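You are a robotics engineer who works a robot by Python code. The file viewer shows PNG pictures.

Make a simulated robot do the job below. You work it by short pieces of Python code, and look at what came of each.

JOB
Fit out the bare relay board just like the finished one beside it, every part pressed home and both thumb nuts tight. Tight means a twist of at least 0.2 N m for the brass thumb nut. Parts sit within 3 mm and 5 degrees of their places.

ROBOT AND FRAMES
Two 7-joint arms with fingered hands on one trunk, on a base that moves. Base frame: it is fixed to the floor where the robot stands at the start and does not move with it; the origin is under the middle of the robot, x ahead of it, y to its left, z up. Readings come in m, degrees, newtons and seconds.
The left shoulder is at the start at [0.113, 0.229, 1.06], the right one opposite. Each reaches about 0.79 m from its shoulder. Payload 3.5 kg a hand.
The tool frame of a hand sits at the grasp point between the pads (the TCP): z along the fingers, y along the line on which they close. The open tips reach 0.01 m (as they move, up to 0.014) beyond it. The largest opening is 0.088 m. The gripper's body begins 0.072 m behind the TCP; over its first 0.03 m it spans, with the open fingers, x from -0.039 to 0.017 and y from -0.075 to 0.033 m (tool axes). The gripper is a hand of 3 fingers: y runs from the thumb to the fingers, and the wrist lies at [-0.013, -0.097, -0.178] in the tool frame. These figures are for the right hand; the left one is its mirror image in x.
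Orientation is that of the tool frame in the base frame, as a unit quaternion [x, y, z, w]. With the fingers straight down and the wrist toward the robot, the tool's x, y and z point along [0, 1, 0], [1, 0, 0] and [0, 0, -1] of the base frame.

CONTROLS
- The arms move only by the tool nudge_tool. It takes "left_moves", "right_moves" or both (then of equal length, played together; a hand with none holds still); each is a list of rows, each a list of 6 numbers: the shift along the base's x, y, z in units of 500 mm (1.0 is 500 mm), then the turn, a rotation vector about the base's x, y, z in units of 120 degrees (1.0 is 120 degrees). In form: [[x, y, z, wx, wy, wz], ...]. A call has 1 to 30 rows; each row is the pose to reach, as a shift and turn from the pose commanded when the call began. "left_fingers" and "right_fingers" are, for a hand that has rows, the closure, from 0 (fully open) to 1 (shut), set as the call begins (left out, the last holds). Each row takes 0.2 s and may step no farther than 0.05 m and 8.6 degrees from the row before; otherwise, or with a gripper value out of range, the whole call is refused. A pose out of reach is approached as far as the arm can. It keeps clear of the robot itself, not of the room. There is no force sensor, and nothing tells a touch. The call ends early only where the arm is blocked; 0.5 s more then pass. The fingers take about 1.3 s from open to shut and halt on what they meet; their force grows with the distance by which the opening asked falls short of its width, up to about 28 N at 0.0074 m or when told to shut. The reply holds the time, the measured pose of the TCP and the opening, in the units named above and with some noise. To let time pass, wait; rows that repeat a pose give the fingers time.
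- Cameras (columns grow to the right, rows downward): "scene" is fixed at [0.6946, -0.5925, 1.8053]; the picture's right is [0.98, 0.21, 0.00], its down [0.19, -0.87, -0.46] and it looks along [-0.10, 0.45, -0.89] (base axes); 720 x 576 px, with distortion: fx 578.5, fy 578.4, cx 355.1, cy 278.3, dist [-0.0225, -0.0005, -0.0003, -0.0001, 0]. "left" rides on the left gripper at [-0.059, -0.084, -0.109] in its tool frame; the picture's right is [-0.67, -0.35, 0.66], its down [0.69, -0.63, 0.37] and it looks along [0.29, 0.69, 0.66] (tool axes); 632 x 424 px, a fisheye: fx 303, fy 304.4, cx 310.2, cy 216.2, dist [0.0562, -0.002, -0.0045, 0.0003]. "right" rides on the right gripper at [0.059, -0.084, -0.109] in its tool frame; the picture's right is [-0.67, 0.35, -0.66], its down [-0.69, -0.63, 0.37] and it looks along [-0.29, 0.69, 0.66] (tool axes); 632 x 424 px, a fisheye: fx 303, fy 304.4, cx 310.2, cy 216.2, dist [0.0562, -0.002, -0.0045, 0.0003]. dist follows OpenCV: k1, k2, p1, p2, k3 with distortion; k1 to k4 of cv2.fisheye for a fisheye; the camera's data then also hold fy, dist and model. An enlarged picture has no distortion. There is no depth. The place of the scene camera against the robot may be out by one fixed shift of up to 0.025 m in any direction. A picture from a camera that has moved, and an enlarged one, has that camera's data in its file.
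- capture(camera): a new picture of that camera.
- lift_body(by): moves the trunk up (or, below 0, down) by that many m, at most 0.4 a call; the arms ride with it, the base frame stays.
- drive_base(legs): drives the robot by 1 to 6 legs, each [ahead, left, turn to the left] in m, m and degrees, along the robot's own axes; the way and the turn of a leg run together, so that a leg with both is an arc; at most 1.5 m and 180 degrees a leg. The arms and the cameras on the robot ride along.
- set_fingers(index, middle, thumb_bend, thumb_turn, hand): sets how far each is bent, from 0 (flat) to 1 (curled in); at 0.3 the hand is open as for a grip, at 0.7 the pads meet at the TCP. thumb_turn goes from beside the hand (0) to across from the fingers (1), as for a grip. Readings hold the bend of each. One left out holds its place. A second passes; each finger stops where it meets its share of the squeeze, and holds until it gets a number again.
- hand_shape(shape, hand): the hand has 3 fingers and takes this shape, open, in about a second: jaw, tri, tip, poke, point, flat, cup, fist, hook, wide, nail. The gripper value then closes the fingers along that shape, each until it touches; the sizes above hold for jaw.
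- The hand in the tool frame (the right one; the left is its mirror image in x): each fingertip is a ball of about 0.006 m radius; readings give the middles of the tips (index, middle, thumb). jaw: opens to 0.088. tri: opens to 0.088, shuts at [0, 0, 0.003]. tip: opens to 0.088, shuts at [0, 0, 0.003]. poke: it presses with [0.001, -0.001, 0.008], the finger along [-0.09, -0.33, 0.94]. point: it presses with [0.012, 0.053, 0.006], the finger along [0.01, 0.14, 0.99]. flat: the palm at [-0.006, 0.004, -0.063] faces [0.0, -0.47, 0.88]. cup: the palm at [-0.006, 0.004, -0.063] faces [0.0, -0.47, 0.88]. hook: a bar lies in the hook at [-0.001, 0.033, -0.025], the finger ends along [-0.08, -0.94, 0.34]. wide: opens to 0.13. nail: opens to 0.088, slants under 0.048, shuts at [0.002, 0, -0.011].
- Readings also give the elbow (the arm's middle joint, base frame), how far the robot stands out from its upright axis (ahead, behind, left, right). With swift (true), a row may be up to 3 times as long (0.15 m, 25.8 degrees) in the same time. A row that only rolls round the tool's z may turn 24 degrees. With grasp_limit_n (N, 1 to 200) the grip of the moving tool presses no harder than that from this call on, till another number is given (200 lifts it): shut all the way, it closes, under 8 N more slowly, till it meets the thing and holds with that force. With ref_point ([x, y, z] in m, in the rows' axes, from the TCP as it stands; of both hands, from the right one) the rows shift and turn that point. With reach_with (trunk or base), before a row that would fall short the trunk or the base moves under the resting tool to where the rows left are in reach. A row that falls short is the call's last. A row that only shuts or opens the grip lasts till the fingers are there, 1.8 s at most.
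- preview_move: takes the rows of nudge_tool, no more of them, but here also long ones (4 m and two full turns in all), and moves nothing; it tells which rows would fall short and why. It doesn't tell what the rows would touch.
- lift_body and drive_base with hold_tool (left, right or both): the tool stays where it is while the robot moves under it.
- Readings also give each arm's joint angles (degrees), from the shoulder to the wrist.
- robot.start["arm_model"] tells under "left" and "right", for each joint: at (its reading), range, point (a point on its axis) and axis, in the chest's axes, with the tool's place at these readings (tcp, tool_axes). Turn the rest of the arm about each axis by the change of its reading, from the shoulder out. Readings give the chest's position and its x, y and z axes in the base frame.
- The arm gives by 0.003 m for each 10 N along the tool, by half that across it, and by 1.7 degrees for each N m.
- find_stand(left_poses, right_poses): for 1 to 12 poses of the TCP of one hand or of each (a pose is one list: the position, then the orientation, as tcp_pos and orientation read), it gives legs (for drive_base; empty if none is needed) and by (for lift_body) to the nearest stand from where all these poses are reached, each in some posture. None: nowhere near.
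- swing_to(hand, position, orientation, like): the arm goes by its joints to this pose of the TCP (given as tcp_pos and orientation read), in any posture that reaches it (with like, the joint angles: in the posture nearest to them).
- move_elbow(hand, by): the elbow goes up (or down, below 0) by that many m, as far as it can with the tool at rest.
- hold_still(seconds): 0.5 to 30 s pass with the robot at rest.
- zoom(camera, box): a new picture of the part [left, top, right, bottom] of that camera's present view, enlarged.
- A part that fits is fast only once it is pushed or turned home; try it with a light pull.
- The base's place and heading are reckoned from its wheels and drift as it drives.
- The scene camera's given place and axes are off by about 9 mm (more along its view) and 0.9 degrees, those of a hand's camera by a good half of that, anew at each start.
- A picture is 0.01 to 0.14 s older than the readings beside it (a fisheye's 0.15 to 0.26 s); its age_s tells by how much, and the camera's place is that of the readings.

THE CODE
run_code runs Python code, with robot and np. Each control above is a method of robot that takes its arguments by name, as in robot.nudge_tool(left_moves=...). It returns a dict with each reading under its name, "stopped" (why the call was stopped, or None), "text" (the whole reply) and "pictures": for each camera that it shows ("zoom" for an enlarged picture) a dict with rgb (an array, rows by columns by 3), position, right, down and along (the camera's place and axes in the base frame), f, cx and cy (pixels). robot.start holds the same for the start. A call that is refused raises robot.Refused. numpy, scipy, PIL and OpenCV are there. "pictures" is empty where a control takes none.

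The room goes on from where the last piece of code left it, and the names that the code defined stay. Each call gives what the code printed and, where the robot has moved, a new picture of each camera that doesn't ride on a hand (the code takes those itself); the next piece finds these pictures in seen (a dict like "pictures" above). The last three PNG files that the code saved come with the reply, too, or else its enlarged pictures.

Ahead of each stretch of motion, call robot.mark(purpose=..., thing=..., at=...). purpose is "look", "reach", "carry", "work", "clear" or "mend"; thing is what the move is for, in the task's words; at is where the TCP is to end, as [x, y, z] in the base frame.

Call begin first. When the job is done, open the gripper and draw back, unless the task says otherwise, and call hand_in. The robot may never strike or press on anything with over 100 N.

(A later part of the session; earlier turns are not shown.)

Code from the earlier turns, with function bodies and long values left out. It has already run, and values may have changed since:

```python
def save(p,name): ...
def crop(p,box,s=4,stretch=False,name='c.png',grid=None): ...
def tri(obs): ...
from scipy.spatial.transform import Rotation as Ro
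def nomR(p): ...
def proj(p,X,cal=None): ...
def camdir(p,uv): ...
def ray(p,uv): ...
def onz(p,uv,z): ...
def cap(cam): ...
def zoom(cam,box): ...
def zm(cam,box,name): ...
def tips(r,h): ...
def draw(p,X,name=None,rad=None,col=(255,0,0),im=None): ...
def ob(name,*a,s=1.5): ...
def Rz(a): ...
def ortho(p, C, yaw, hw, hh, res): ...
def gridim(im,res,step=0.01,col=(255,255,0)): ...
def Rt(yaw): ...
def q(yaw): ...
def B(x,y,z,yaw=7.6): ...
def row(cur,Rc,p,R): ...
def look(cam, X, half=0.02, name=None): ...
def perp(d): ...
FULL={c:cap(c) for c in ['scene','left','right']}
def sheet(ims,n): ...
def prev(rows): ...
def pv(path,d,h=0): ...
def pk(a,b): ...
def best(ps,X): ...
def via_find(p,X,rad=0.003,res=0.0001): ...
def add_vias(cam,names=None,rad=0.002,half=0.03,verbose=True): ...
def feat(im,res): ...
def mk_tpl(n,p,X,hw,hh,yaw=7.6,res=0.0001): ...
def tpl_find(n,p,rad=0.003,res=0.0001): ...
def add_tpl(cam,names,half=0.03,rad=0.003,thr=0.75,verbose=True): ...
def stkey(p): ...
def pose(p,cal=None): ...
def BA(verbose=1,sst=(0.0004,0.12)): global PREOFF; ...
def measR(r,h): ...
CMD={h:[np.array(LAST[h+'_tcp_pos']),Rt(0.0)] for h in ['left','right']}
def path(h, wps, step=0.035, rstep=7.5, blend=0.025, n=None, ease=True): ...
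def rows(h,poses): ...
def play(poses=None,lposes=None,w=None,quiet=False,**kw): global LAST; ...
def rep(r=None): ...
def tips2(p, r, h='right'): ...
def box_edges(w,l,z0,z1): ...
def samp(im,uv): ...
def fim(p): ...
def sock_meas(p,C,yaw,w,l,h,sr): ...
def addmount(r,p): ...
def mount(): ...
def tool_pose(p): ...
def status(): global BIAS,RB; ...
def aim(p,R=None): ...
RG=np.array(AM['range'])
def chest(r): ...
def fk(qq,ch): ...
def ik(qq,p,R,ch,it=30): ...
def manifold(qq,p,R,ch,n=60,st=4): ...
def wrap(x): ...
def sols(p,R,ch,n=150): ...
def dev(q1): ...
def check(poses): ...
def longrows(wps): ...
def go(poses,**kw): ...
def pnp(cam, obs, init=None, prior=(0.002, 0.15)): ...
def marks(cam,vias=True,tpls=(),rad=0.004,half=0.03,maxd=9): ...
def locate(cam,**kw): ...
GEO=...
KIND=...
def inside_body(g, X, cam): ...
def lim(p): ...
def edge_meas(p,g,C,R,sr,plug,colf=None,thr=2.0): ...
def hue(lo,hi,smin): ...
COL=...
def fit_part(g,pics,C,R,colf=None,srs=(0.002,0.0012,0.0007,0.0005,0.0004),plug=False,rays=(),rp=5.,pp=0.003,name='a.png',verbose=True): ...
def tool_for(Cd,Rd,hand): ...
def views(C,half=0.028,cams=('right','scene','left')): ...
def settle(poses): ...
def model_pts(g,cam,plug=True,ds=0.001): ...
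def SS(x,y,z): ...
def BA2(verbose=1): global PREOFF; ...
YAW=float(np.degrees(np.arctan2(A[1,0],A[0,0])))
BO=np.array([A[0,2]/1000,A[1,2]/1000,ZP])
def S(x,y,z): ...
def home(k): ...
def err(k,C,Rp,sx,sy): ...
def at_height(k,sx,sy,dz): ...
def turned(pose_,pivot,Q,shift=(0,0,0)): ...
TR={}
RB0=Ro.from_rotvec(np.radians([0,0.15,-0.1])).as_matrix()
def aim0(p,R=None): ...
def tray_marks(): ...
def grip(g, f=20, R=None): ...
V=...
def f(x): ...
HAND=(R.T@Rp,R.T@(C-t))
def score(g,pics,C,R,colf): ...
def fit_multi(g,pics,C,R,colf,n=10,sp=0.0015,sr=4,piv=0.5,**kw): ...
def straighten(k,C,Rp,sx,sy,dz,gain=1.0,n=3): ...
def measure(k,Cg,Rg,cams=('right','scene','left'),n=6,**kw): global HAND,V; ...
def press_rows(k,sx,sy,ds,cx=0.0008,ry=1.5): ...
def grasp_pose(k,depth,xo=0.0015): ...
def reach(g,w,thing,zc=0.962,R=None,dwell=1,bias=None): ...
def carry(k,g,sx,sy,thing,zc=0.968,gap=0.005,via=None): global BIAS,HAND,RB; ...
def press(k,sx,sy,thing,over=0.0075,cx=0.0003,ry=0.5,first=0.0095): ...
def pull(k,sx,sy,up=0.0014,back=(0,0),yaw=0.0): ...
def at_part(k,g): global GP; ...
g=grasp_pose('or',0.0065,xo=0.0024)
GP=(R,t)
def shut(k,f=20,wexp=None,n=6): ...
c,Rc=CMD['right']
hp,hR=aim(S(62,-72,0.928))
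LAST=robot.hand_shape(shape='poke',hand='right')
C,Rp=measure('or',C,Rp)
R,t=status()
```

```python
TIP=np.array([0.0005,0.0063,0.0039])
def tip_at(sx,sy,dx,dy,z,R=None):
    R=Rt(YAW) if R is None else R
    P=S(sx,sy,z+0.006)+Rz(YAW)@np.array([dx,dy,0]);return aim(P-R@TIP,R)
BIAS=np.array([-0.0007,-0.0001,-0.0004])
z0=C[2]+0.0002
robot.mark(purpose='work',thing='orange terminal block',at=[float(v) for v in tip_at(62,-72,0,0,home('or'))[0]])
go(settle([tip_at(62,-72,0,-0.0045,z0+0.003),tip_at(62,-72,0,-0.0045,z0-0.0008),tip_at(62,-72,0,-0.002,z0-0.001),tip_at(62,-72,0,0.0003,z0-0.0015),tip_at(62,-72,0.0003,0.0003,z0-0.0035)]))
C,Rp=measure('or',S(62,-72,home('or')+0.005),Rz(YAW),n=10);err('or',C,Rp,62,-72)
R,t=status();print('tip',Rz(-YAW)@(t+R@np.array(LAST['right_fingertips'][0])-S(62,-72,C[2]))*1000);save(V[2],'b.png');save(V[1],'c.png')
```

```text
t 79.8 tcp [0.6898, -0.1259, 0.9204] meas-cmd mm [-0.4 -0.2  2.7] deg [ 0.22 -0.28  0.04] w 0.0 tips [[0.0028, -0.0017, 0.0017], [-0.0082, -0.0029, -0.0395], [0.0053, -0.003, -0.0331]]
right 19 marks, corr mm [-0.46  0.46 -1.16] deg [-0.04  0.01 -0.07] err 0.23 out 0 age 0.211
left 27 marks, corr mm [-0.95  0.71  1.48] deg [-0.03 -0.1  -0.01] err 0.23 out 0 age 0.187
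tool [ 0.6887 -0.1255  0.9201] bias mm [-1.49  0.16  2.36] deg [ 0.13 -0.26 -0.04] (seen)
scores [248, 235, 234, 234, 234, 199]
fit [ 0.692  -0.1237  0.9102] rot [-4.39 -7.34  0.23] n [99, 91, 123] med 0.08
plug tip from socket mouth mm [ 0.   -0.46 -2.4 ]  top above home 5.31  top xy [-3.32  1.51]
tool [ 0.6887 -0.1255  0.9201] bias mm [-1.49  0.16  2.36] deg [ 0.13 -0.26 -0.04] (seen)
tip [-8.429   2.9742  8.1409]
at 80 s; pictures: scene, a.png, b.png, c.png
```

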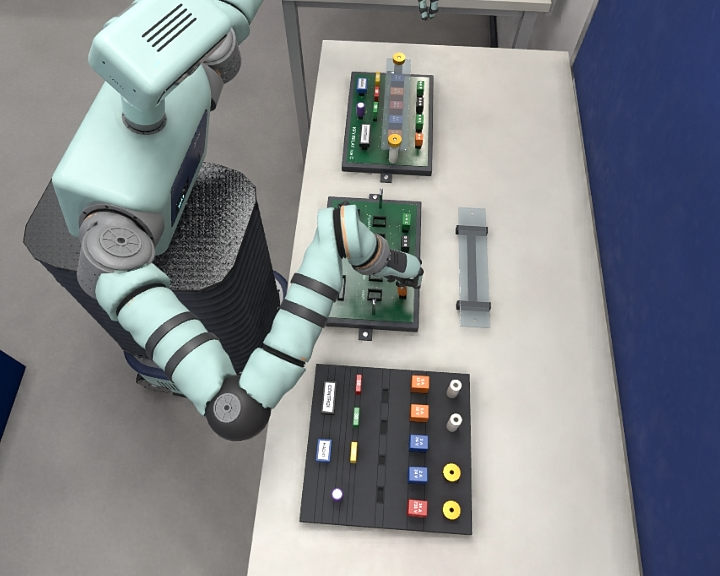

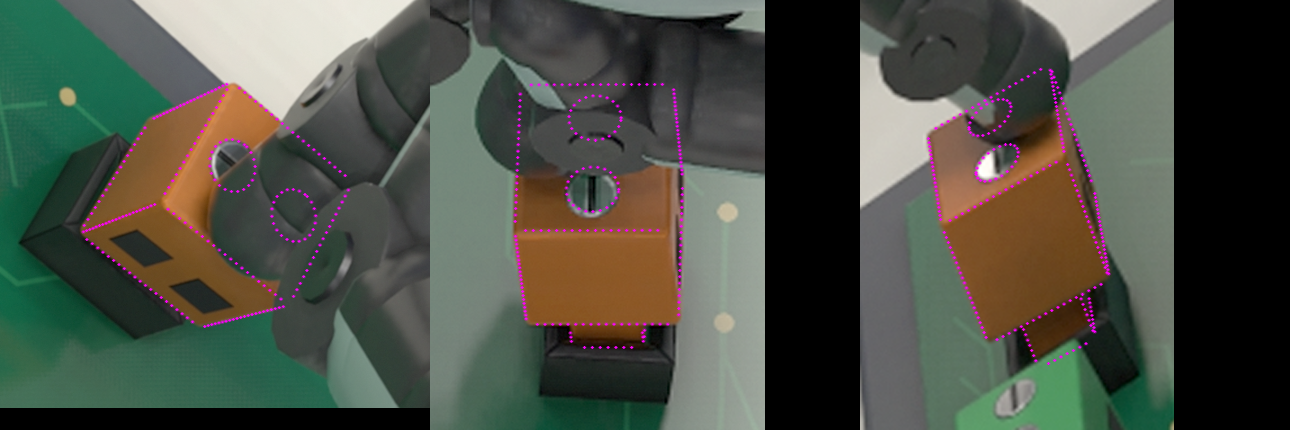

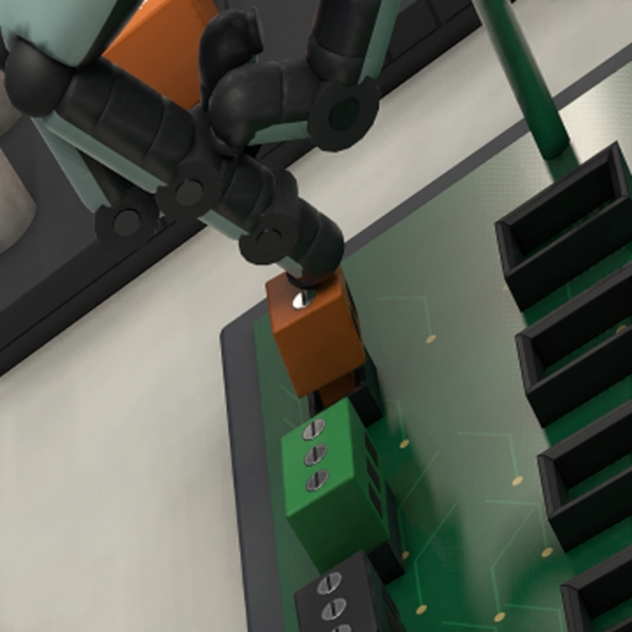

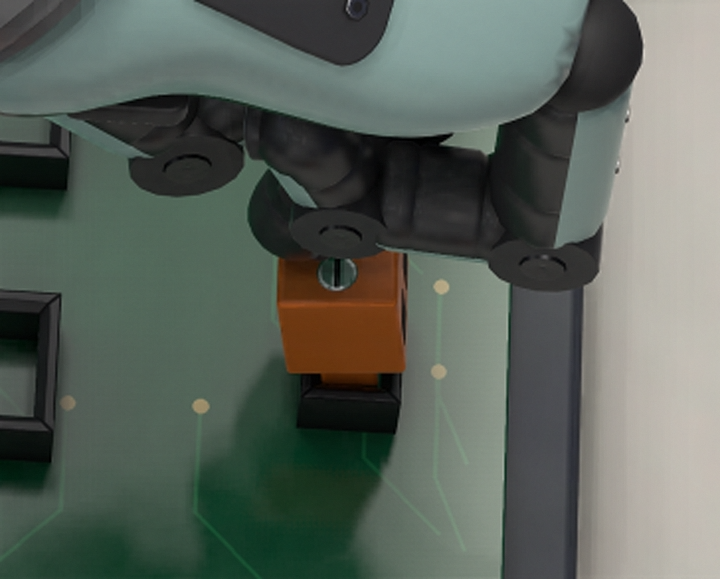

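```python
def rel(steps):
    c,Rc=CMD['right'];return [(c+Rz(YAW)@np.array(s)*1e-3,Rc) for s in steps]
go(settle(rel([(2,-1,0),(3.8,-1.7,-0.3),(4.6,-1.8,-2),(5.3,-1.8,-4)])))
C,Rp=measure('or',S(62,-72,home('or')+0.003),Rz(YAW),n=12);err('or',C,Rp,62,-72)
R,t=status();print('tip',Rz(-YAW)@(t+R@np.array(LAST['right_fingertips'][0])-S(62,-72,C[2]))*1000);save(V[2],'b.png');save(V[1],'c.png')
```

```text
t 81.3 tcp [0.6955, -0.1251, 0.9207] meas-cmd mm [-0.2  1.7  7. ] deg [ 0.31 -0.36  0.04] w 0.0 tips [[0.0016, -0.0005, 0.0033], [-0.0082, -0.0029, -0.0395], [0.0053, -0.003, -0.0331]]
right 17 marks, corr mm [-0.04 -0.35 -0.89] deg [-0.01 -0.06  0.02] err 0.1 out 0 age 0.242
left 27 marks, corr mm [-1.13  0.57  1.44] deg [-0.09 -0.03 -0.11] err 0.19 out 0 age 0.184
tool [ 0.6949 -0.1258  0.9195] bias mm [-0.84  0.93  5.82] deg [ 0.29 -0.41  0.  ] (seen)
scores [251, 245, 131, 131, 123, 120]
fit [ 0.6995 -0.1239  0.9089] rot [-1.9   9.52  0.26] n [109, 103, 119] med 0.084
plug tip from socket mouth mm [-0.17 -0.53 -3.67]  top above home 3.96  top xy [4.13 0.34]
tool [ 0.6949 -0.1258  0.9195] bias mm [-0.84  0.93  5.82] deg [ 0.29 -0.41  0.  ] (seen)
tip [-1.1799  0.6625  7.3627]
at 81 s; pictures: scene, a.png, b.png, c.png
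```

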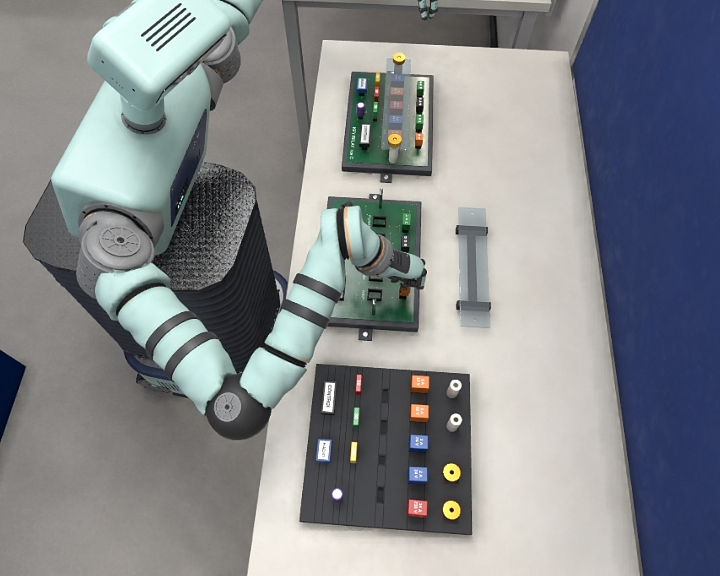

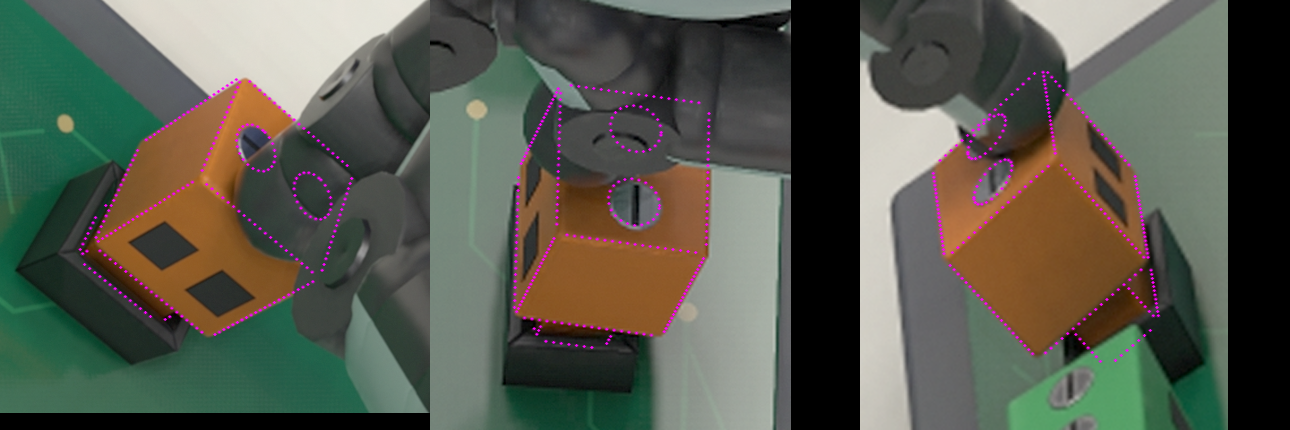

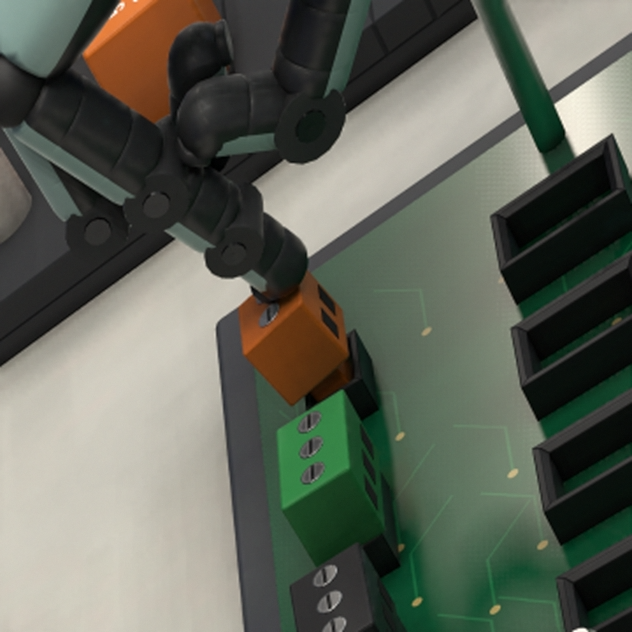

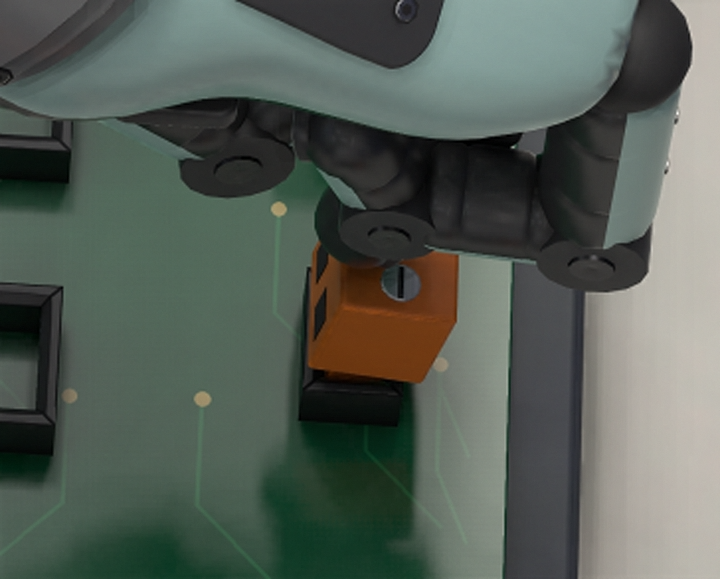

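```python
go(settle(rel([(-1.8,-0.2,0),(-3.3,-0.4,-0.5),(-3.4,-0.4,-2.5),(-3.4,-0.4,-4)])))
C,Rp=measure('or',S(62,-72,home('or')+0.001),Rz(YAW),n=12);err('or',C,Rp,62,-72)
R,t=status();print('tip',Rz(-YAW)@(t+R@np.array(LAST['right_fingertips'][0])-S(62,-72,C[2]))*1000);save(V[2],'b.png');save(V[1],'c.png')
```

```text
t 83.0 tcp [0.691, -0.1266, 0.9155] meas-cmd mm [-1.4  1.   5.8] deg [ 0.15 -0.37  0.04] w 0.0 tips [[0.0023, -0.001, 0.0021], [-0.0082, -0.0029, -0.0395], [0.0053, -0.003, -0.0331]]
right 18 marks, corr mm [-1.71  0.35 -1.31] deg [ 0.12 -0.03 -0.02] err 0.24 out 0 age 0.221
left 27 marks, corr mm [-2.01  0.35  2.07] deg [-0.03 -0.14 -0.12] err 0.18 out 0 age 0.164
tool [ 0.6913 -0.1267  0.9156] bias mm [-1.06  0.89  5.89] deg [ 0.27 -0.32 -0.01] (seen)
scores [242, 242, 242, 242, 242, 242]
fit [ 0.6954 -0.1249  0.9048] rot [-1.07  0.09  0.6 ] n [99, 84, 120] med 0.068
plug tip from socket mouth mm [-0.09 -0.62 -8.09]  top above home -0.09  top xy [-0.06 -0.13]
tool [ 0.6913 -0.1267  0.9156] bias mm [-1.06  0.89  5.89] deg [ 0.27 -0.32 -0.01] (seen)
tip [-5.3152  0.945   8.683 ]
at 83 s; pictures: scene, a.png, b.png, c.png
```

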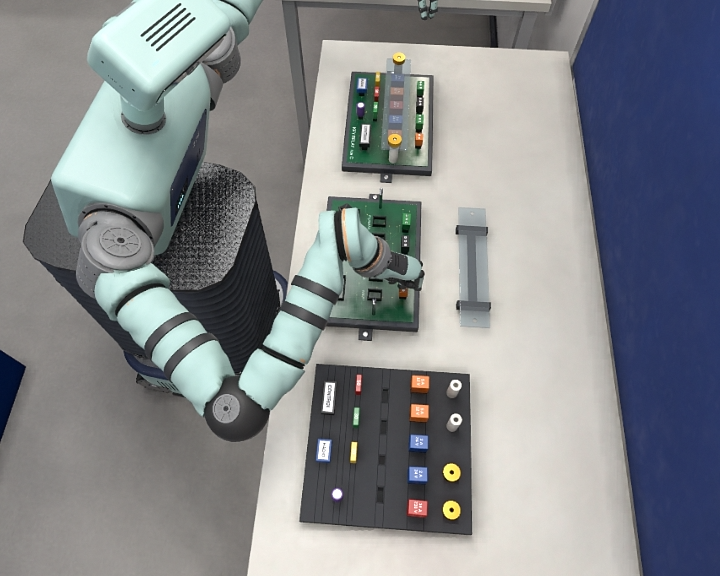

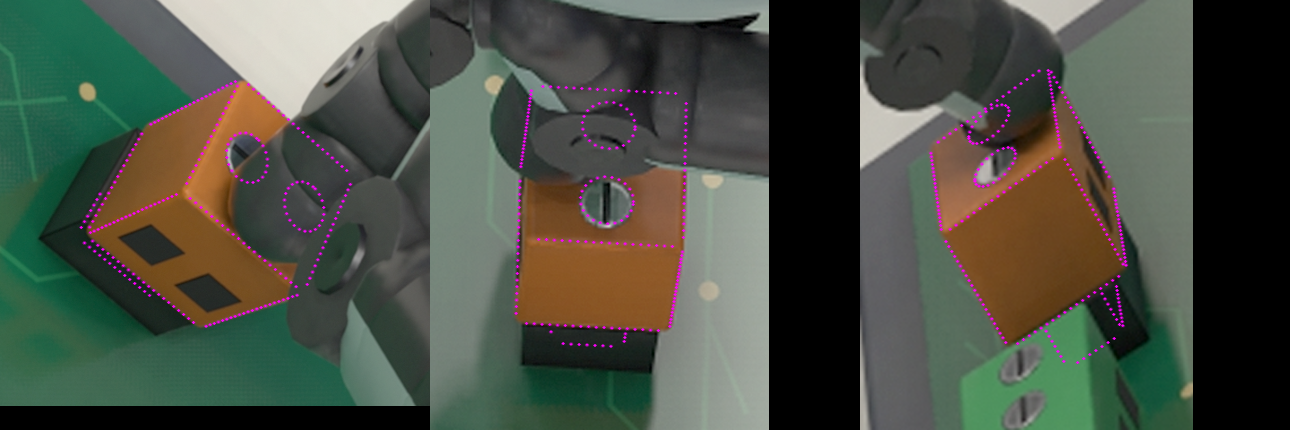

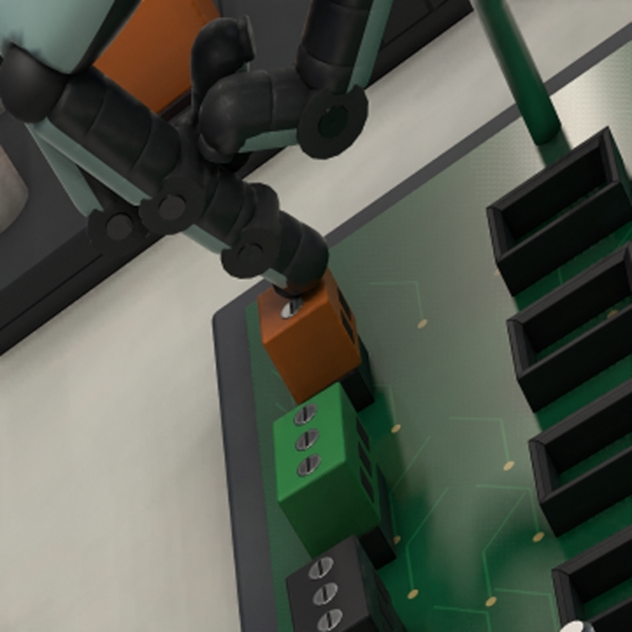

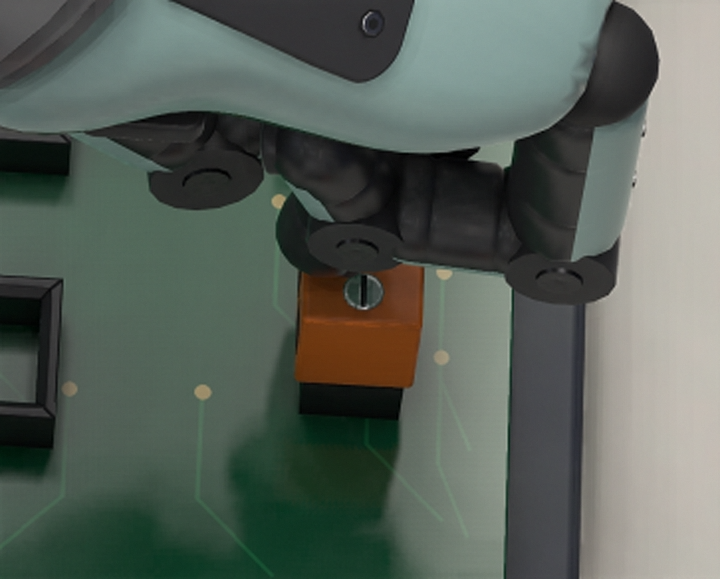

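```python
TRAYB=np.array([-0.0015,-0.002,0.0013])
g=grasp_pose('ctl',0.0027,xo=0.0015)+Rt(YAW)@np.array([0,-0.0008,0])
c,Rc=CMD['right'];gR=aim0(g)[1];gp=g-TRAYB
robot.mark(purpose='reach',thing='CONTROL module',at=[float(v) for v in g])
go([(c+[0,0,0.007],Rc)]+path('right',[([c[0],c[1],0.968],gR),([gp[0]+0.01,gp[1]+0.06,0.968],gR),([gp[0],gp[1],0.935],gR)],blend=0.03,ease=False)[0:])
LAST=robot.hand_shape(shape='jaw',hand='right');rep()
locate('left',half=0.06);vs=views(S(62,-72,home('or')-0.009),cams=('scene','left'))
Cs,Rs=fit_part(GEO['term2'],vs,S(62,-72,home('or')),Rz(YAW),COL['or'],name='b.png');err('or',Cs,Rs,62,-72);
locate('right',tpls=tray_marks(),maxd=0.3);status();save(FULL['right'],'a.png')
```

```text
t 86.0 tcp [0.6101, -0.3336, 0.9341] meas-cmd mm [ 0.7 -0.8 -0.9] deg [ 0.1  -0.09 -0.23] w 0.0 tips [[0.0023, -0.001, 0.0021], [-0.0082, -0.0029, -0.0395], [0.0053, -0.003, -0.0331]]
t 86.9 tcp [0.6102, -0.3335, 0.934] meas-cmd mm [ 0.8 -0.7 -1. ] deg [ 0.01 -0.01 -0.23] w 0.08 tips [[0.0054, 0.0475, 0.0032], [-0.0095, 0.0435, 0.0038], [0.0004, -0.046, 0.0025]]
left 27 marks, corr mm [0.17 1.27 1.23] deg [ 0.09 -0.12 -0.06] err 0.18 out 0 age 0.183
fit [ 0.6955 -0.1251  0.9047] rot [-0.67  0.23  0.62] n [130, 153] med 0.056
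plug tip from socket mouth mm [-0.08 -0.63 -8.18]  top above home -0.18  top xy [ 0.03 -0.33]
right 14 marks, corr mm [-1.72 -0.54 -0.02] deg [-0.03 -0.01 -0.04] err 0.24 out 0 age 0.24
tool [ 0.6084 -0.3334  0.9345] bias mm [-0.99 -0.61 -0.53] deg [ 0.04 -0.06 -0.21] (seen)
at 87 s; pictures: scene, b.png, a.png
```

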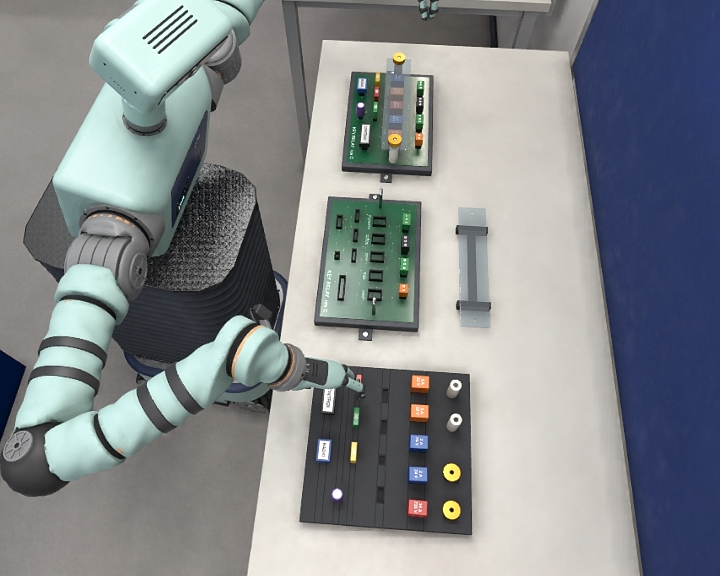

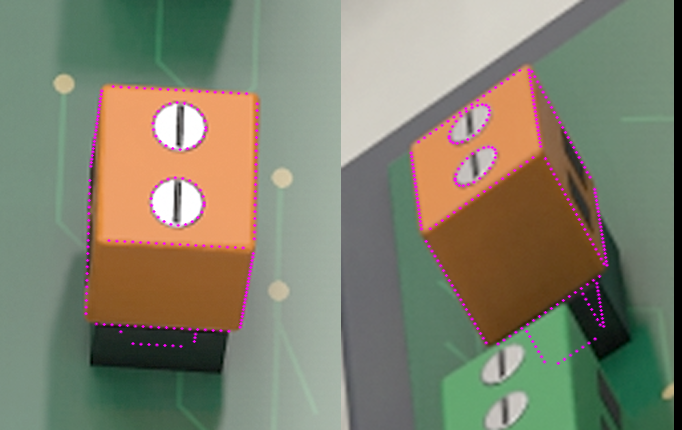

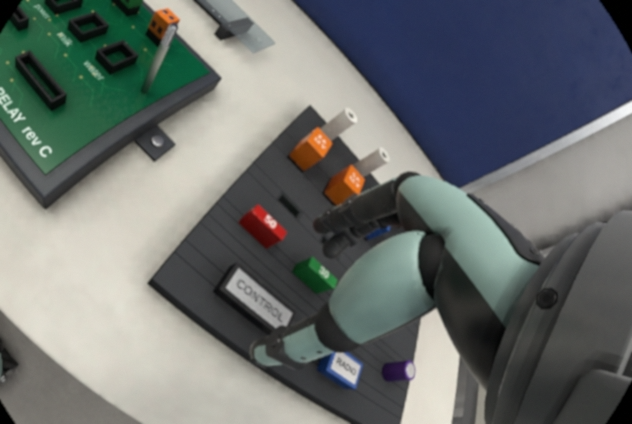

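```python
gp,gR=aim(g)
def zrows(p,R,zs): return [(np.array([p[0],p[1],z]),R) for z in zs]
go(settle(zrows(gp,gR,[0.933,0.929,0.924,0.918,0.912,0.904,0.894,gp[2]+0.003,gp[2]])),w=0.030)
at_part('ctl',g);look('scene',g+[0.01,0,0],0.05,'b');
```

```text
t 89.3 tcp [0.609, -0.3341, 0.8846] meas-cmd mm [ 0.1  0.1 -0.2] deg [-0.05  0.02  0.15] w 0.0303 tips [[0.0046, 0.0202, 0.0027], [-0.009, 0.0208, 0.003], [0.0008, -0.0221, 0.0016]]
right 3 marks, corr mm [-1.03 -1.18 -1.65] deg [ 0.    0.01 -0.03] err 0.17 out 0 age 0.225
tool [ 0.6071 -0.3347  0.885 ] bias mm [-1.72 -0.49  0.24] deg [0.03 0.16 0.03] (seen)
tool - goal, board axes mm [-0.71  0.21  0.77]
at 89 s; pictures: scene, a.png, b.png
```

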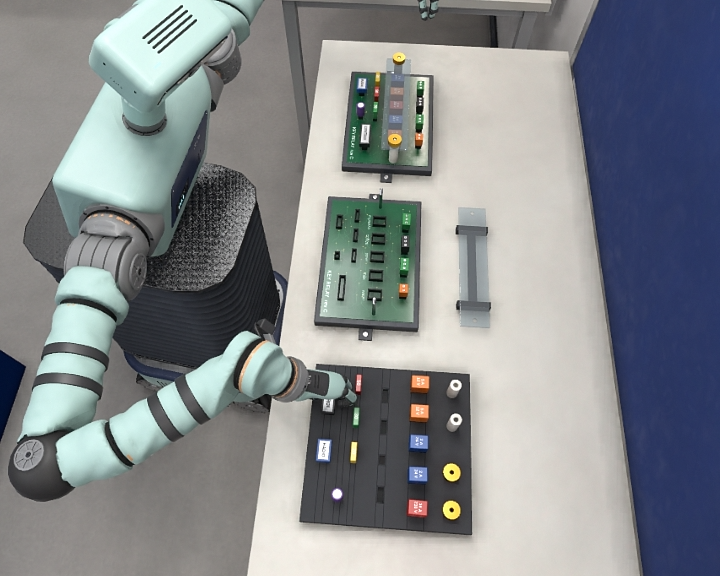

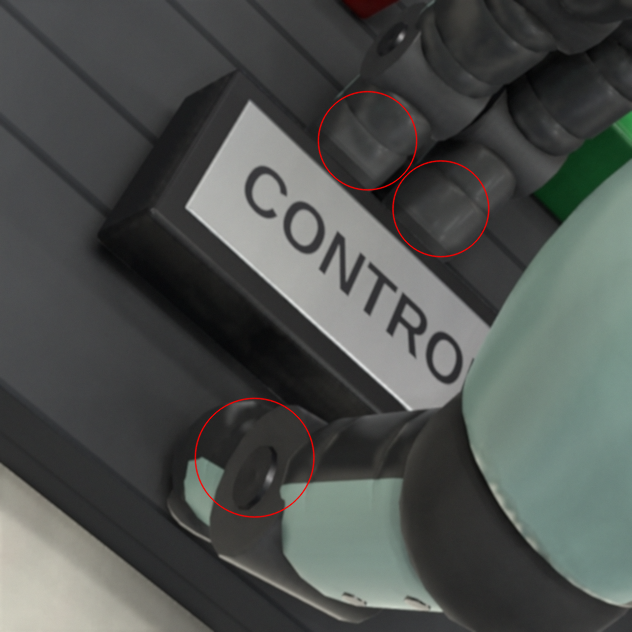

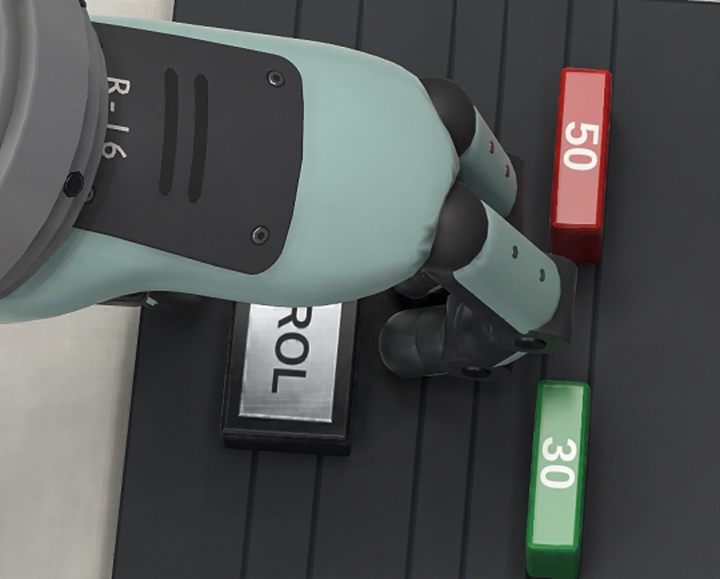

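```python
def shut(k,f=20,wexp=None,n=6,to=None):
    r=go([to or tuple(CMD['right'])]*n,w=0,grasp_limit_n=f)
    G=GEO.get(KIND.get(k,''),{});we=wexp or G.get('w',2*G.get('r',0))
    if not we-0.009<r['right_grip_width']<we+0.001: raise RuntimeError('grip width %s'%r['right_grip_width'])
def take(k,g,f=20,R=None,**kw):
    global GP
    to=aim(g,R);shut(k,f,to=to,**kw);GP=(Rt(YAW) if R is None else R,g.copy())
take('ctl',g)
C,Rp=carry('ctl',g,-48,-68,'CONTROL module',zc=0.955)
```

```text
t 90.7 tcp [0.6085, -0.3343, 0.8846] meas-cmd mm [-1.1 -0.   0.6] deg [-0.03 -0.08 -0.02] w 0.0167 tips [[0.0036, 0.0146, 0.003], [-0.0077, 0.0134, 0.0034], [-0.0006, -0.0156, 0.0019]]
t 94.2 tcp [0.5858, -0.1335, 0.9102] meas-cmd mm [-0.6  0.3 -0.7] deg [-0.06 -0.1  -0.16] w 0.016 tips [[0.0031, 0.0128, 0.0028], [-0.0077, 0.0134, 0.0034], [-0.0008, -0.0151, 0.001]]
right 23 marks, corr mm [-0.46  1.66 -0.94] deg [-0.09  0.04 -0.02] err 0.29 out 0 age 0.235
left 27 marks, corr mm [-0.27  0.77  0.87] deg [-0.    0.01 -0.02] err 0.18 out 0 age 0.178
tool [ 0.5849 -0.1338  0.9099] bias mm [-1.54 -0.09 -1.06] deg [-0.01  0.03 -0.19] (seen)
scores [616, 615, 615, 478, 432, 327]
fit [ 0.5842 -0.1358  0.9125] rot [ 0.17 -0.04  0.15] n [246, 230, 307] med 0.074
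plug tip from socket mouth mm [-1.4  -0.64  3.62]  top above home 11.62  top xy [-1.42 -0.7 ]
in hand [-0.0019 -0.0009 -0.0027]
at 94 s; pictures: scene, a.png
```

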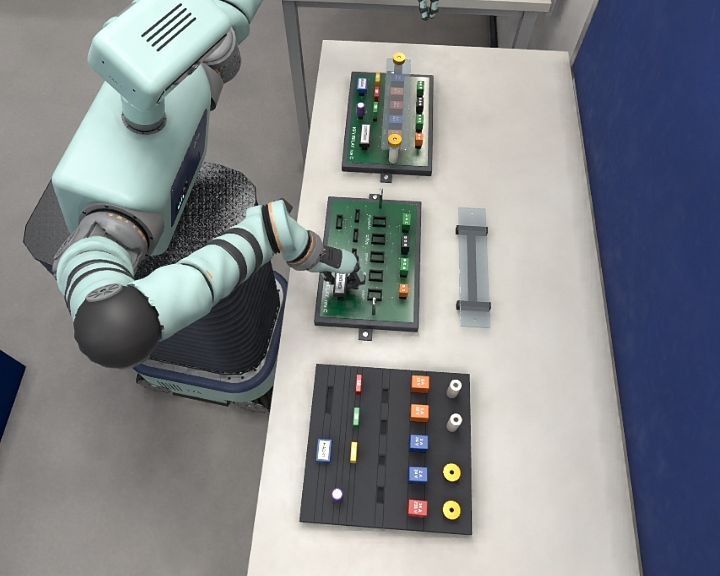

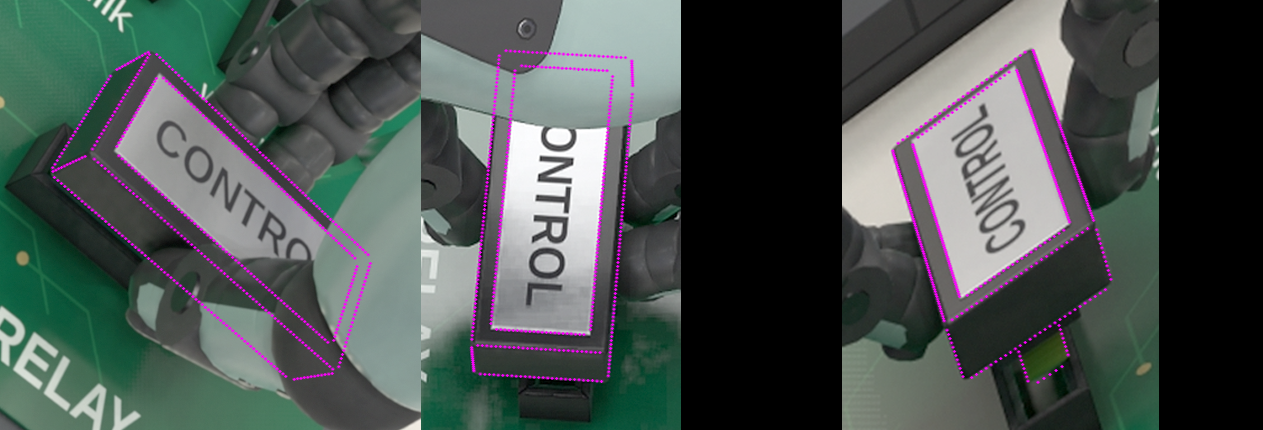

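```python
print(LAST['right_joint angles'],LAST['right_elbow'])
C,Rp=press('ctl',-48,-68,'CONTROL module')
print(LAST['right_joint angles'],LAST['right_elbow'])
```

```text
[-28.5, 146.6, 56.6, 133.5, 89.6, -61.3, 109.9] [0.3971, -0.3961, 1.2225]
t 96.1 tcp [0.5883, -0.132, 0.8967] meas-cmd mm [0.3 0.9 4.9] deg [-0.17 -0.31  0.08] w 0.0165 tips [[0.0031, 0.0128, 0.0028], [-0.0096, 0.0126, 0.0026], [0.0, -0.0157, 0.0023]]
right 25 marks, corr mm [-0.56  0.32  0.2 ] deg [ 0.09  0.03 -0.04] err 0.24 out 0 age 0.211
left 27 marks, corr mm [-0.64  1.13  0.6 ] deg [ 0.02  0.04 -0.06] err 0.23 out 0 age 0.187
tool [ 0.5867 -0.1327  0.8967] bias mm [-1.32  0.2   4.9 ] deg [-0.11 -0.23  0.09] (seen)
scores [599, 598, 598, 597, 443, 317]
fit [ 0.5856 -0.1347  0.9009] rot [-0.12 -0.12  0.43] n [244, 229, 305] med 0.076
plug tip from socket mouth mm [ 0.16  0.15 -8.02]  top above home -0.02  top xy [0.11 0.19]
in hand [-0.0019 -0.0014 -0.0042]
[-37.6, 146.3, 62.7, 132.6, 86.7, -65.3, 111.3] [0.4099, -0.4006, 1.2054]
at 96 s; pictures: scene, a.png
```

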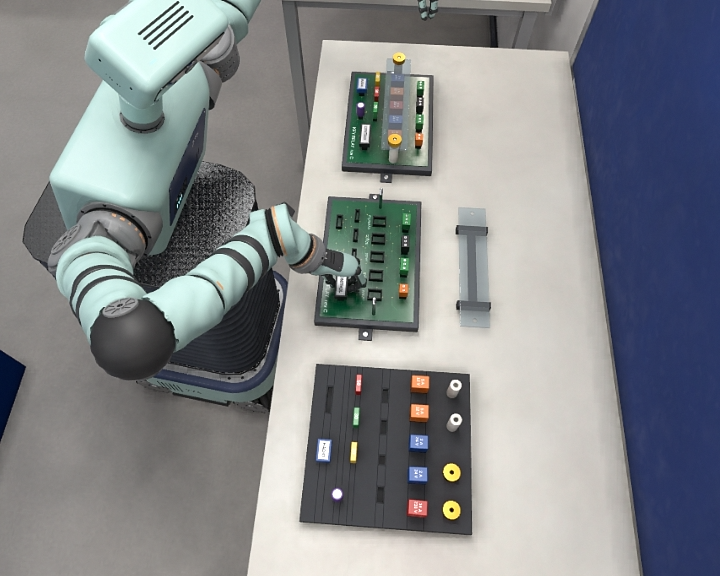

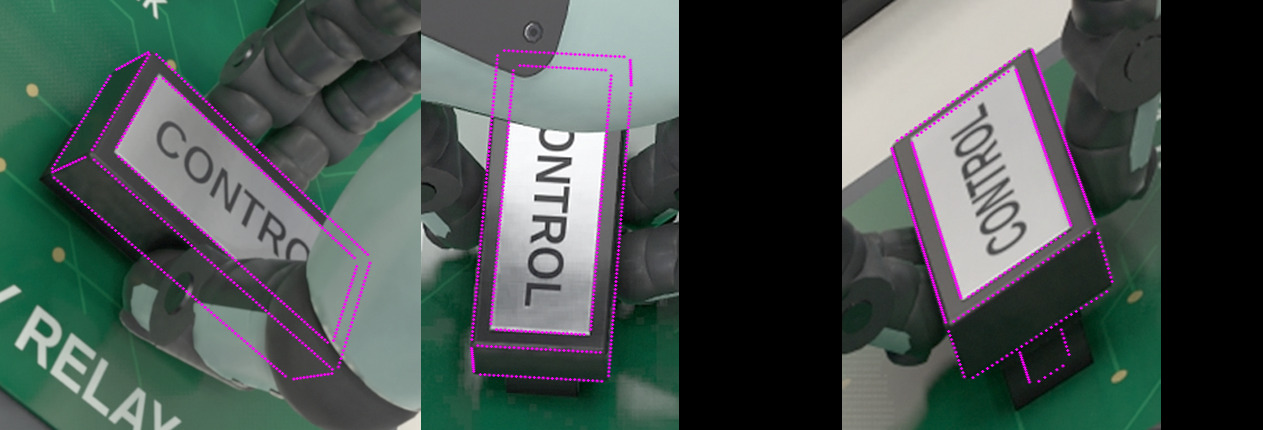

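```python
pull('ctl',-48,-68)
print(LAST['right_joint angles'],LAST['right_elbow'])
g=grasp_pose('radio',0.003,xo=0.0015)+Rt(YAW)@np.array([0,-0.0008,0])
c=CMD['right'][0]
def up(p,z): return np.array([p[0],p[1],z])
for z1,z2 in[(0.955,0.955),(0.955,1.0),(1.0,1.0)]:
    w=[(up(c,z1),YAW),(up(g,z1),YAW),(g,YAW),(up(g,z2),YAW),(S(-64,72,z2),YAW),(S(-64,72,0.895),YAW)]
    print(z1,z2,robot.preview_move(right_moves=longrows(w))['text'].split('\n')[0][:150])
q0=np.array(LAST['right_joint angles']);CH=chest(LAST)
for z in(0.94,):
  for x,e in manifold(np.array([50,100,0,120,110,-85,55.]),up(g,z),Rt(YAW),CH,n=25,st=5)[::4]:
    print(np.round(x),np.round(e,2),round(np.minimum(x-RG[:,0],RG[:,1]-x).min()))
```

```text
t 97.0 tcp [0.588, -0.1327, 0.898] meas-cmd mm [-0.   0.2 -1. ] deg [-0.1  -0.06  0.08] w 0.0164 tips [[0.0031, 0.0128, 0.0028], [-0.009, 0.0143, 0.0036], [0.0, -0.0157, 0.0023]]
right 25 marks, corr mm [ 0.01  0.05 -2.26] deg [-0.05  0.02 -0.06] err 0.29 out 0 age 0.209
left 27 marks, corr mm [-0.04  0.55  0.46] deg [ 0.07  0.07 -0.05] err 0.23 out 0 age 0.185
tool [ 0.5869 -0.1331  0.898 ] bias mm [-1.09 -0.2  -1.01] deg [-0.05  0.09  0.06] (seen)
scores [604, 604, 604]
fit [ 0.5856 -0.1347  0.9008] rot [-0.05 -0.07  0.31] n [245, 230, 305] med 0.07
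plug tip from socket mouth mm [ 0.12  0.18 -8.08]  top above home -0.08  top xy [0.09 0.2 ]
HOLDS
[-39.9, 145.0, 66.2, 132.7, 88.2, -67.9, 110.6] [0.411, -0.4088, 1.1994]
0.955 0.955 right hand would fall short: row 5, 6 (row 5: joint 2 at its end (1 is at the shoulder); short by 0.1 m and 0.0 degrees; another posture of the arm re
0.955 1.0 right hand would fall short: row 5, 6 (row 5: joint 2 at its end (1 is at the shoulder); short by 0.094 m and 0.0 degrees; another posture of the arm 
1.0 1.0 right hand would fall short: row 5, 6 (row 5: joint 2 at its end (1 is at the shoulder); short by 0.094 m and 0.0 degrees; another posture of the arm 
[  43.   46.   35.  116.  144. -183.   93.] [ 0.39 -0.44  0.86] -19
[  42.   46.   35.  116.  133. -171.   82.] [ 0.39 -0.44  0.86] -7
[  40.   49.   33.  116.  123. -157.   71.] [ 0.38 -0.46  0.87] 7
[  36.   55.   31.  116.  116. -142.   63.] [ 0.36 -0.48  0.89] 22
[  30.   63.   28.  115.  112. -127.   57.] [ 0.33 -0.5   0.91] 29
[  23.   72.   27.  115.  110. -111.   52.] [ 0.31 -0.52  0.95] 29
[ 15.  82.  26. 114. 109. -97.  47.] [ 0.28 -0.54  0.99] 30
[  7.  89.  28. 114. 109. -86.  44.] [ 0.27 -0.54  1.03] 30
[ -6.  95.  35. 113. 110. -76.  41.] [ 0.26 -0.54  1.07] 31
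[-21.  99.  46. 112. 111. -69.  38.] [ 0.25 -0.53  1.09] 32
[-36. 102.  58. 112. 111. -65.  37.] [ 0.25 -0.53  1.11] 30
[-51. 103.  71. 111. 111. -62.  35.] [ 0.25 -0.53  1.12] 15
[-66. 103.  84. 111. 111. -59.  34.] [ 0.25 -0.52  1.13] 0
at 97 s; pictures: scene, b.png
```

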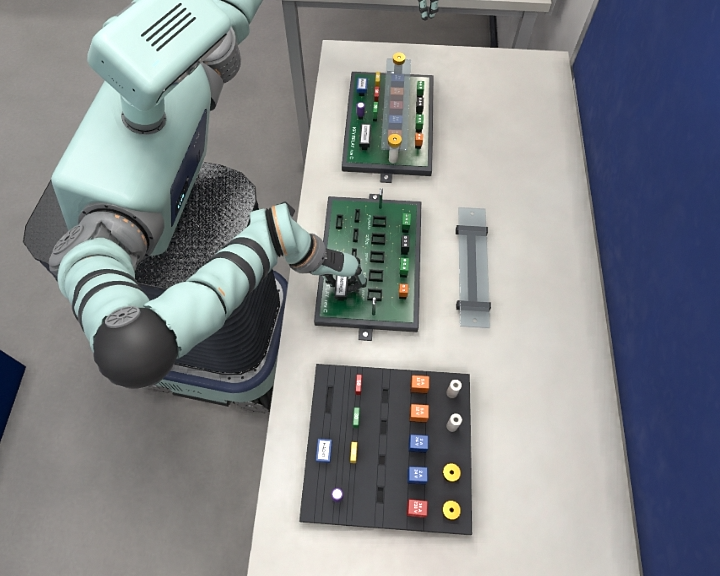

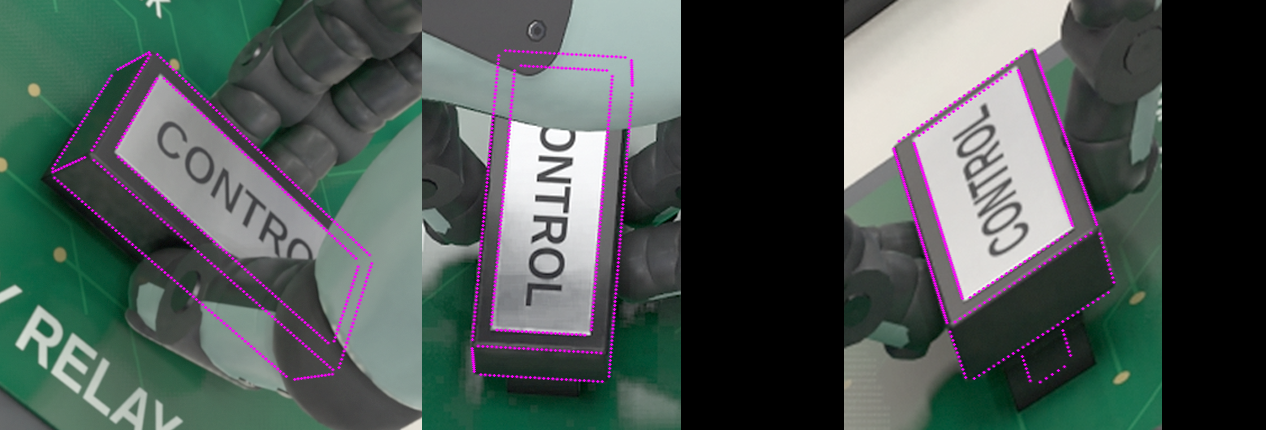

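```python
qa,ok=ik(q0,up(c,0.975),Rt(YAW),CH)
for like in([15,82,26,114,109,-97,47.],[23,72,27,115,110,-111,52.]):
    q1,ok=ik(np.array(like),up(g,0.96),Rt(YAW),CH);print(np.round(q1))
    for s in np.linspace(0,1,9):
        p,R,J,pt=fk(qa+(q1-qa)*s,CH);print('  ',round(s,2),np.round(Rz(-YAW)@(p-BO)*1000),np.round(np.degrees(Ro.from_matrix(R@Rt(YAW).T).as_rotvec())),'elbow',np.round(pt[3],2))
```

```text
[ 16.  85.  27. 113. 113. -98.  48.]
   0.0 [-45. -66.  97.] [-0. -0.  0.] elbow [ 0.38 -0.42  1.22]
   0.12 [ -31. -123.  124.] [-3. -4. -3.] elbow [ 0.35 -0.44  1.21]
   0.25 [ -27. -178.  145.] [-4. -6. -6.] elbow [ 0.33 -0.47  1.2 ]
   0.38 [ -30. -229.  157.] [-5. -7. -9.] elbow [ 0.31 -0.49  1.18]
   0.5 [ -37. -274.  159.] [ -5.  -7. -10.] elbow [ 0.29 -0.51  1.15]
   0.62 [ -46. -310.  151.] [ -5.  -6. -10.] elbow [ 0.28 -0.52  1.12]
   0.75 [ -52. -336.  134.] [-4. -4. -8.] elbow [ 0.27 -0.53  1.08]
   0.88 [ -54. -351.  110.] [-2. -2. -5.] elbow [ 0.28 -0.54  1.05]
   1.0 [ -52. -354.   82.] [-0.  0. -0.] elbow [ 0.28 -0.54  1.01]
[  25.   76.   27.  114.  113. -112.   53.]
   0.0 [-45. -66.  97.] [-0. -0.  0.] elbow [ 0.38 -0.42  1.22]
   0.12 [ -31. -131.  132.] [-3. -5. -5.] elbow [ 0.35 -0.45  1.21]
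   0.25 [ -30. -193.  158.] [-5. -8. -9.] elbow [ 0.32 -0.47  1.19]
   0.38 [ -37. -249.  173.] [ -6.  -9. -12.] elbow [ 0.3  -0.5   1.17]
   0.5 [ -48. -296.  173.] [ -6.  -9. -14.] elbow [ 0.28 -0.52  1.13]
   0.62 [ -58. -332.  162.] [ -5.  -7. -14.] elbow [ 0.27 -0.53  1.09]
   0.75 [ -63. -354.  140.] [ -3.  -5. -11.] elbow [ 0.28 -0.54  1.05]
   0.88 [ -61. -362.  112.] [-2. -2. -7.] elbow [ 0.29 -0.54  1.01]
   1.0 [ -52. -354.   82.] [-0.  0.  0.] elbow [ 0.31 -0.53  0.97]
at 97 s; pictures: none, as the robot has not moved
```

```python
c,Rc=CMD['right']
robot.mark(purpose='reach',thing='RADIO module',at=[float(v) for v in g])
go([(c,Rc)]+path('right',[(up(c,0.975),Rc)],ease=False,step=0.028),w=0.029)
tg=up(g,0.95);q1,ok=ik(np.array([16,85,27,113,113,-98,48.]),tg,Rt(YAW),CH)
LAST=robot.swing_to(hand='right',position=[float(v) for v in tg],orientation=q(YAW),like=[float(v) for v in q1]);CMD['right']=[tg.copy(),Rt(YAW)];rep()
print(LAST['right_joint angles'],LAST['right_elbow'])
for z2 in(0.955,1.0):
    w=[(g,YAW),(up(g,z2),YAW),(S(-64,72,z2),YAW),(S(-64,72,0.895),YAW)]
    print(z2,robot.preview_move(right_moves=longrows(w))['text'].split('\n')[0][:150])
print(check(path('right',[(g,YAW)])+[(up(g,0.9),Rt(YAW))]+[(up(g,0.93),Rt(YAW))]+[(up(g,0.955)+(S(-64,72,0.955)-up(g,0.955))*s,Rt(YAW)) for s in np.linspace(0,1,14)]+[(S(-64,72,z),Rt(YAW)) for z in(0.93,0.895)]))
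```

```text
t 99.1 tcp [0.5885, -0.1319, 0.9749] meas-cmd mm [ 0.5  1.  -0.1] deg [-0.02  0.02  0.08] w 0.0294 tips [[0.004, 0.0199, 0.003], [-0.0085, 0.0198, 0.0031], [-0.0011, -0.0225, 0.0026]]
t 101.0 tcp [0.6197, -0.4187, 0.9507] meas-cmd mm [1.1 0.7 0.7] deg [0.   0.   0.19] w 0.0294 tips [[0.004, 0.0199, 0.003], [-0.0085, 0.0198, 0.0031], [-0.0001, -0.0214, 0.0022]]
[12.6, 85.9, 28.7, 114.0, 111.8, -94.2, 46.9] [0.277, -0.5367, 1.009]
0.955 every row is in reach
1.0 every row is in reach
every row is in reach
at 101 s; pictures: scene
```

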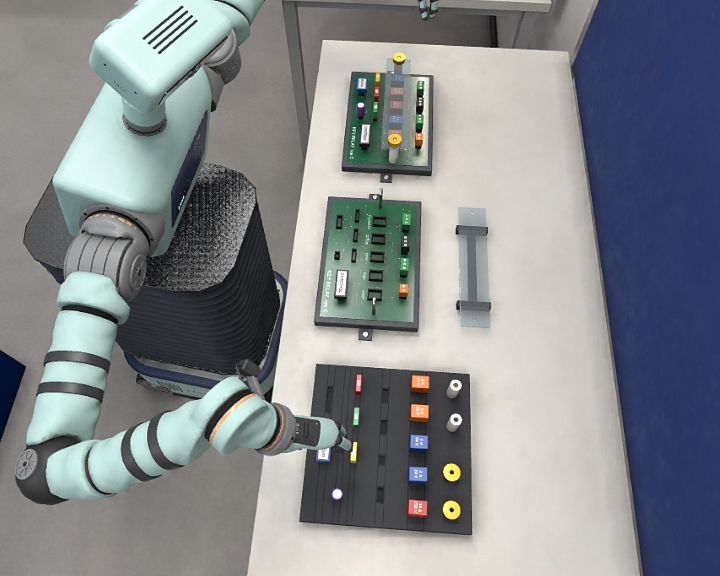

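```python
BIAS=np.array([-0.0008,-0.0005,0.0005]);RB=RB0.copy()
go(settle(path('right',[aim(g)],step=0.02)))
at_part('radio',g);look('scene',g+[0.01,0,0],0.05,'b');print(LAST['right_joint angles'],LAST['right_elbow'])
```

```text
t 102.6 tcp [0.6181, -0.4177, 0.8846] meas-cmd mm [-1.3  1.2  1.1] deg [-0.    0.15 -0.07] w 0.0302 tips [[0.0051, 0.02, 0.0033], [-0.0085, 0.0198, 0.0031], [-0.0017, -0.0221, 0.0021]]
right 7 marks, corr mm [-0.8  -0.86 -1.48] deg [ 0.08 -0.18 -0.01] err 0.43 out 0 age 0.231
tool [ 0.6173 -0.4201  0.8848] bias mm [-2.13 -1.29  1.3 ] deg [ 0.06  0.12 -0.06] (seen)
tool - goal, board axes mm [-1.42 -0.61  0.8 ]
[10.7, 76.7, 23.1, 117.1, 100.2, -90.1, 44.2] [0.267, -0.5369, 0.9621]
at 103 s; pictures: scene, a.png, b.png
```

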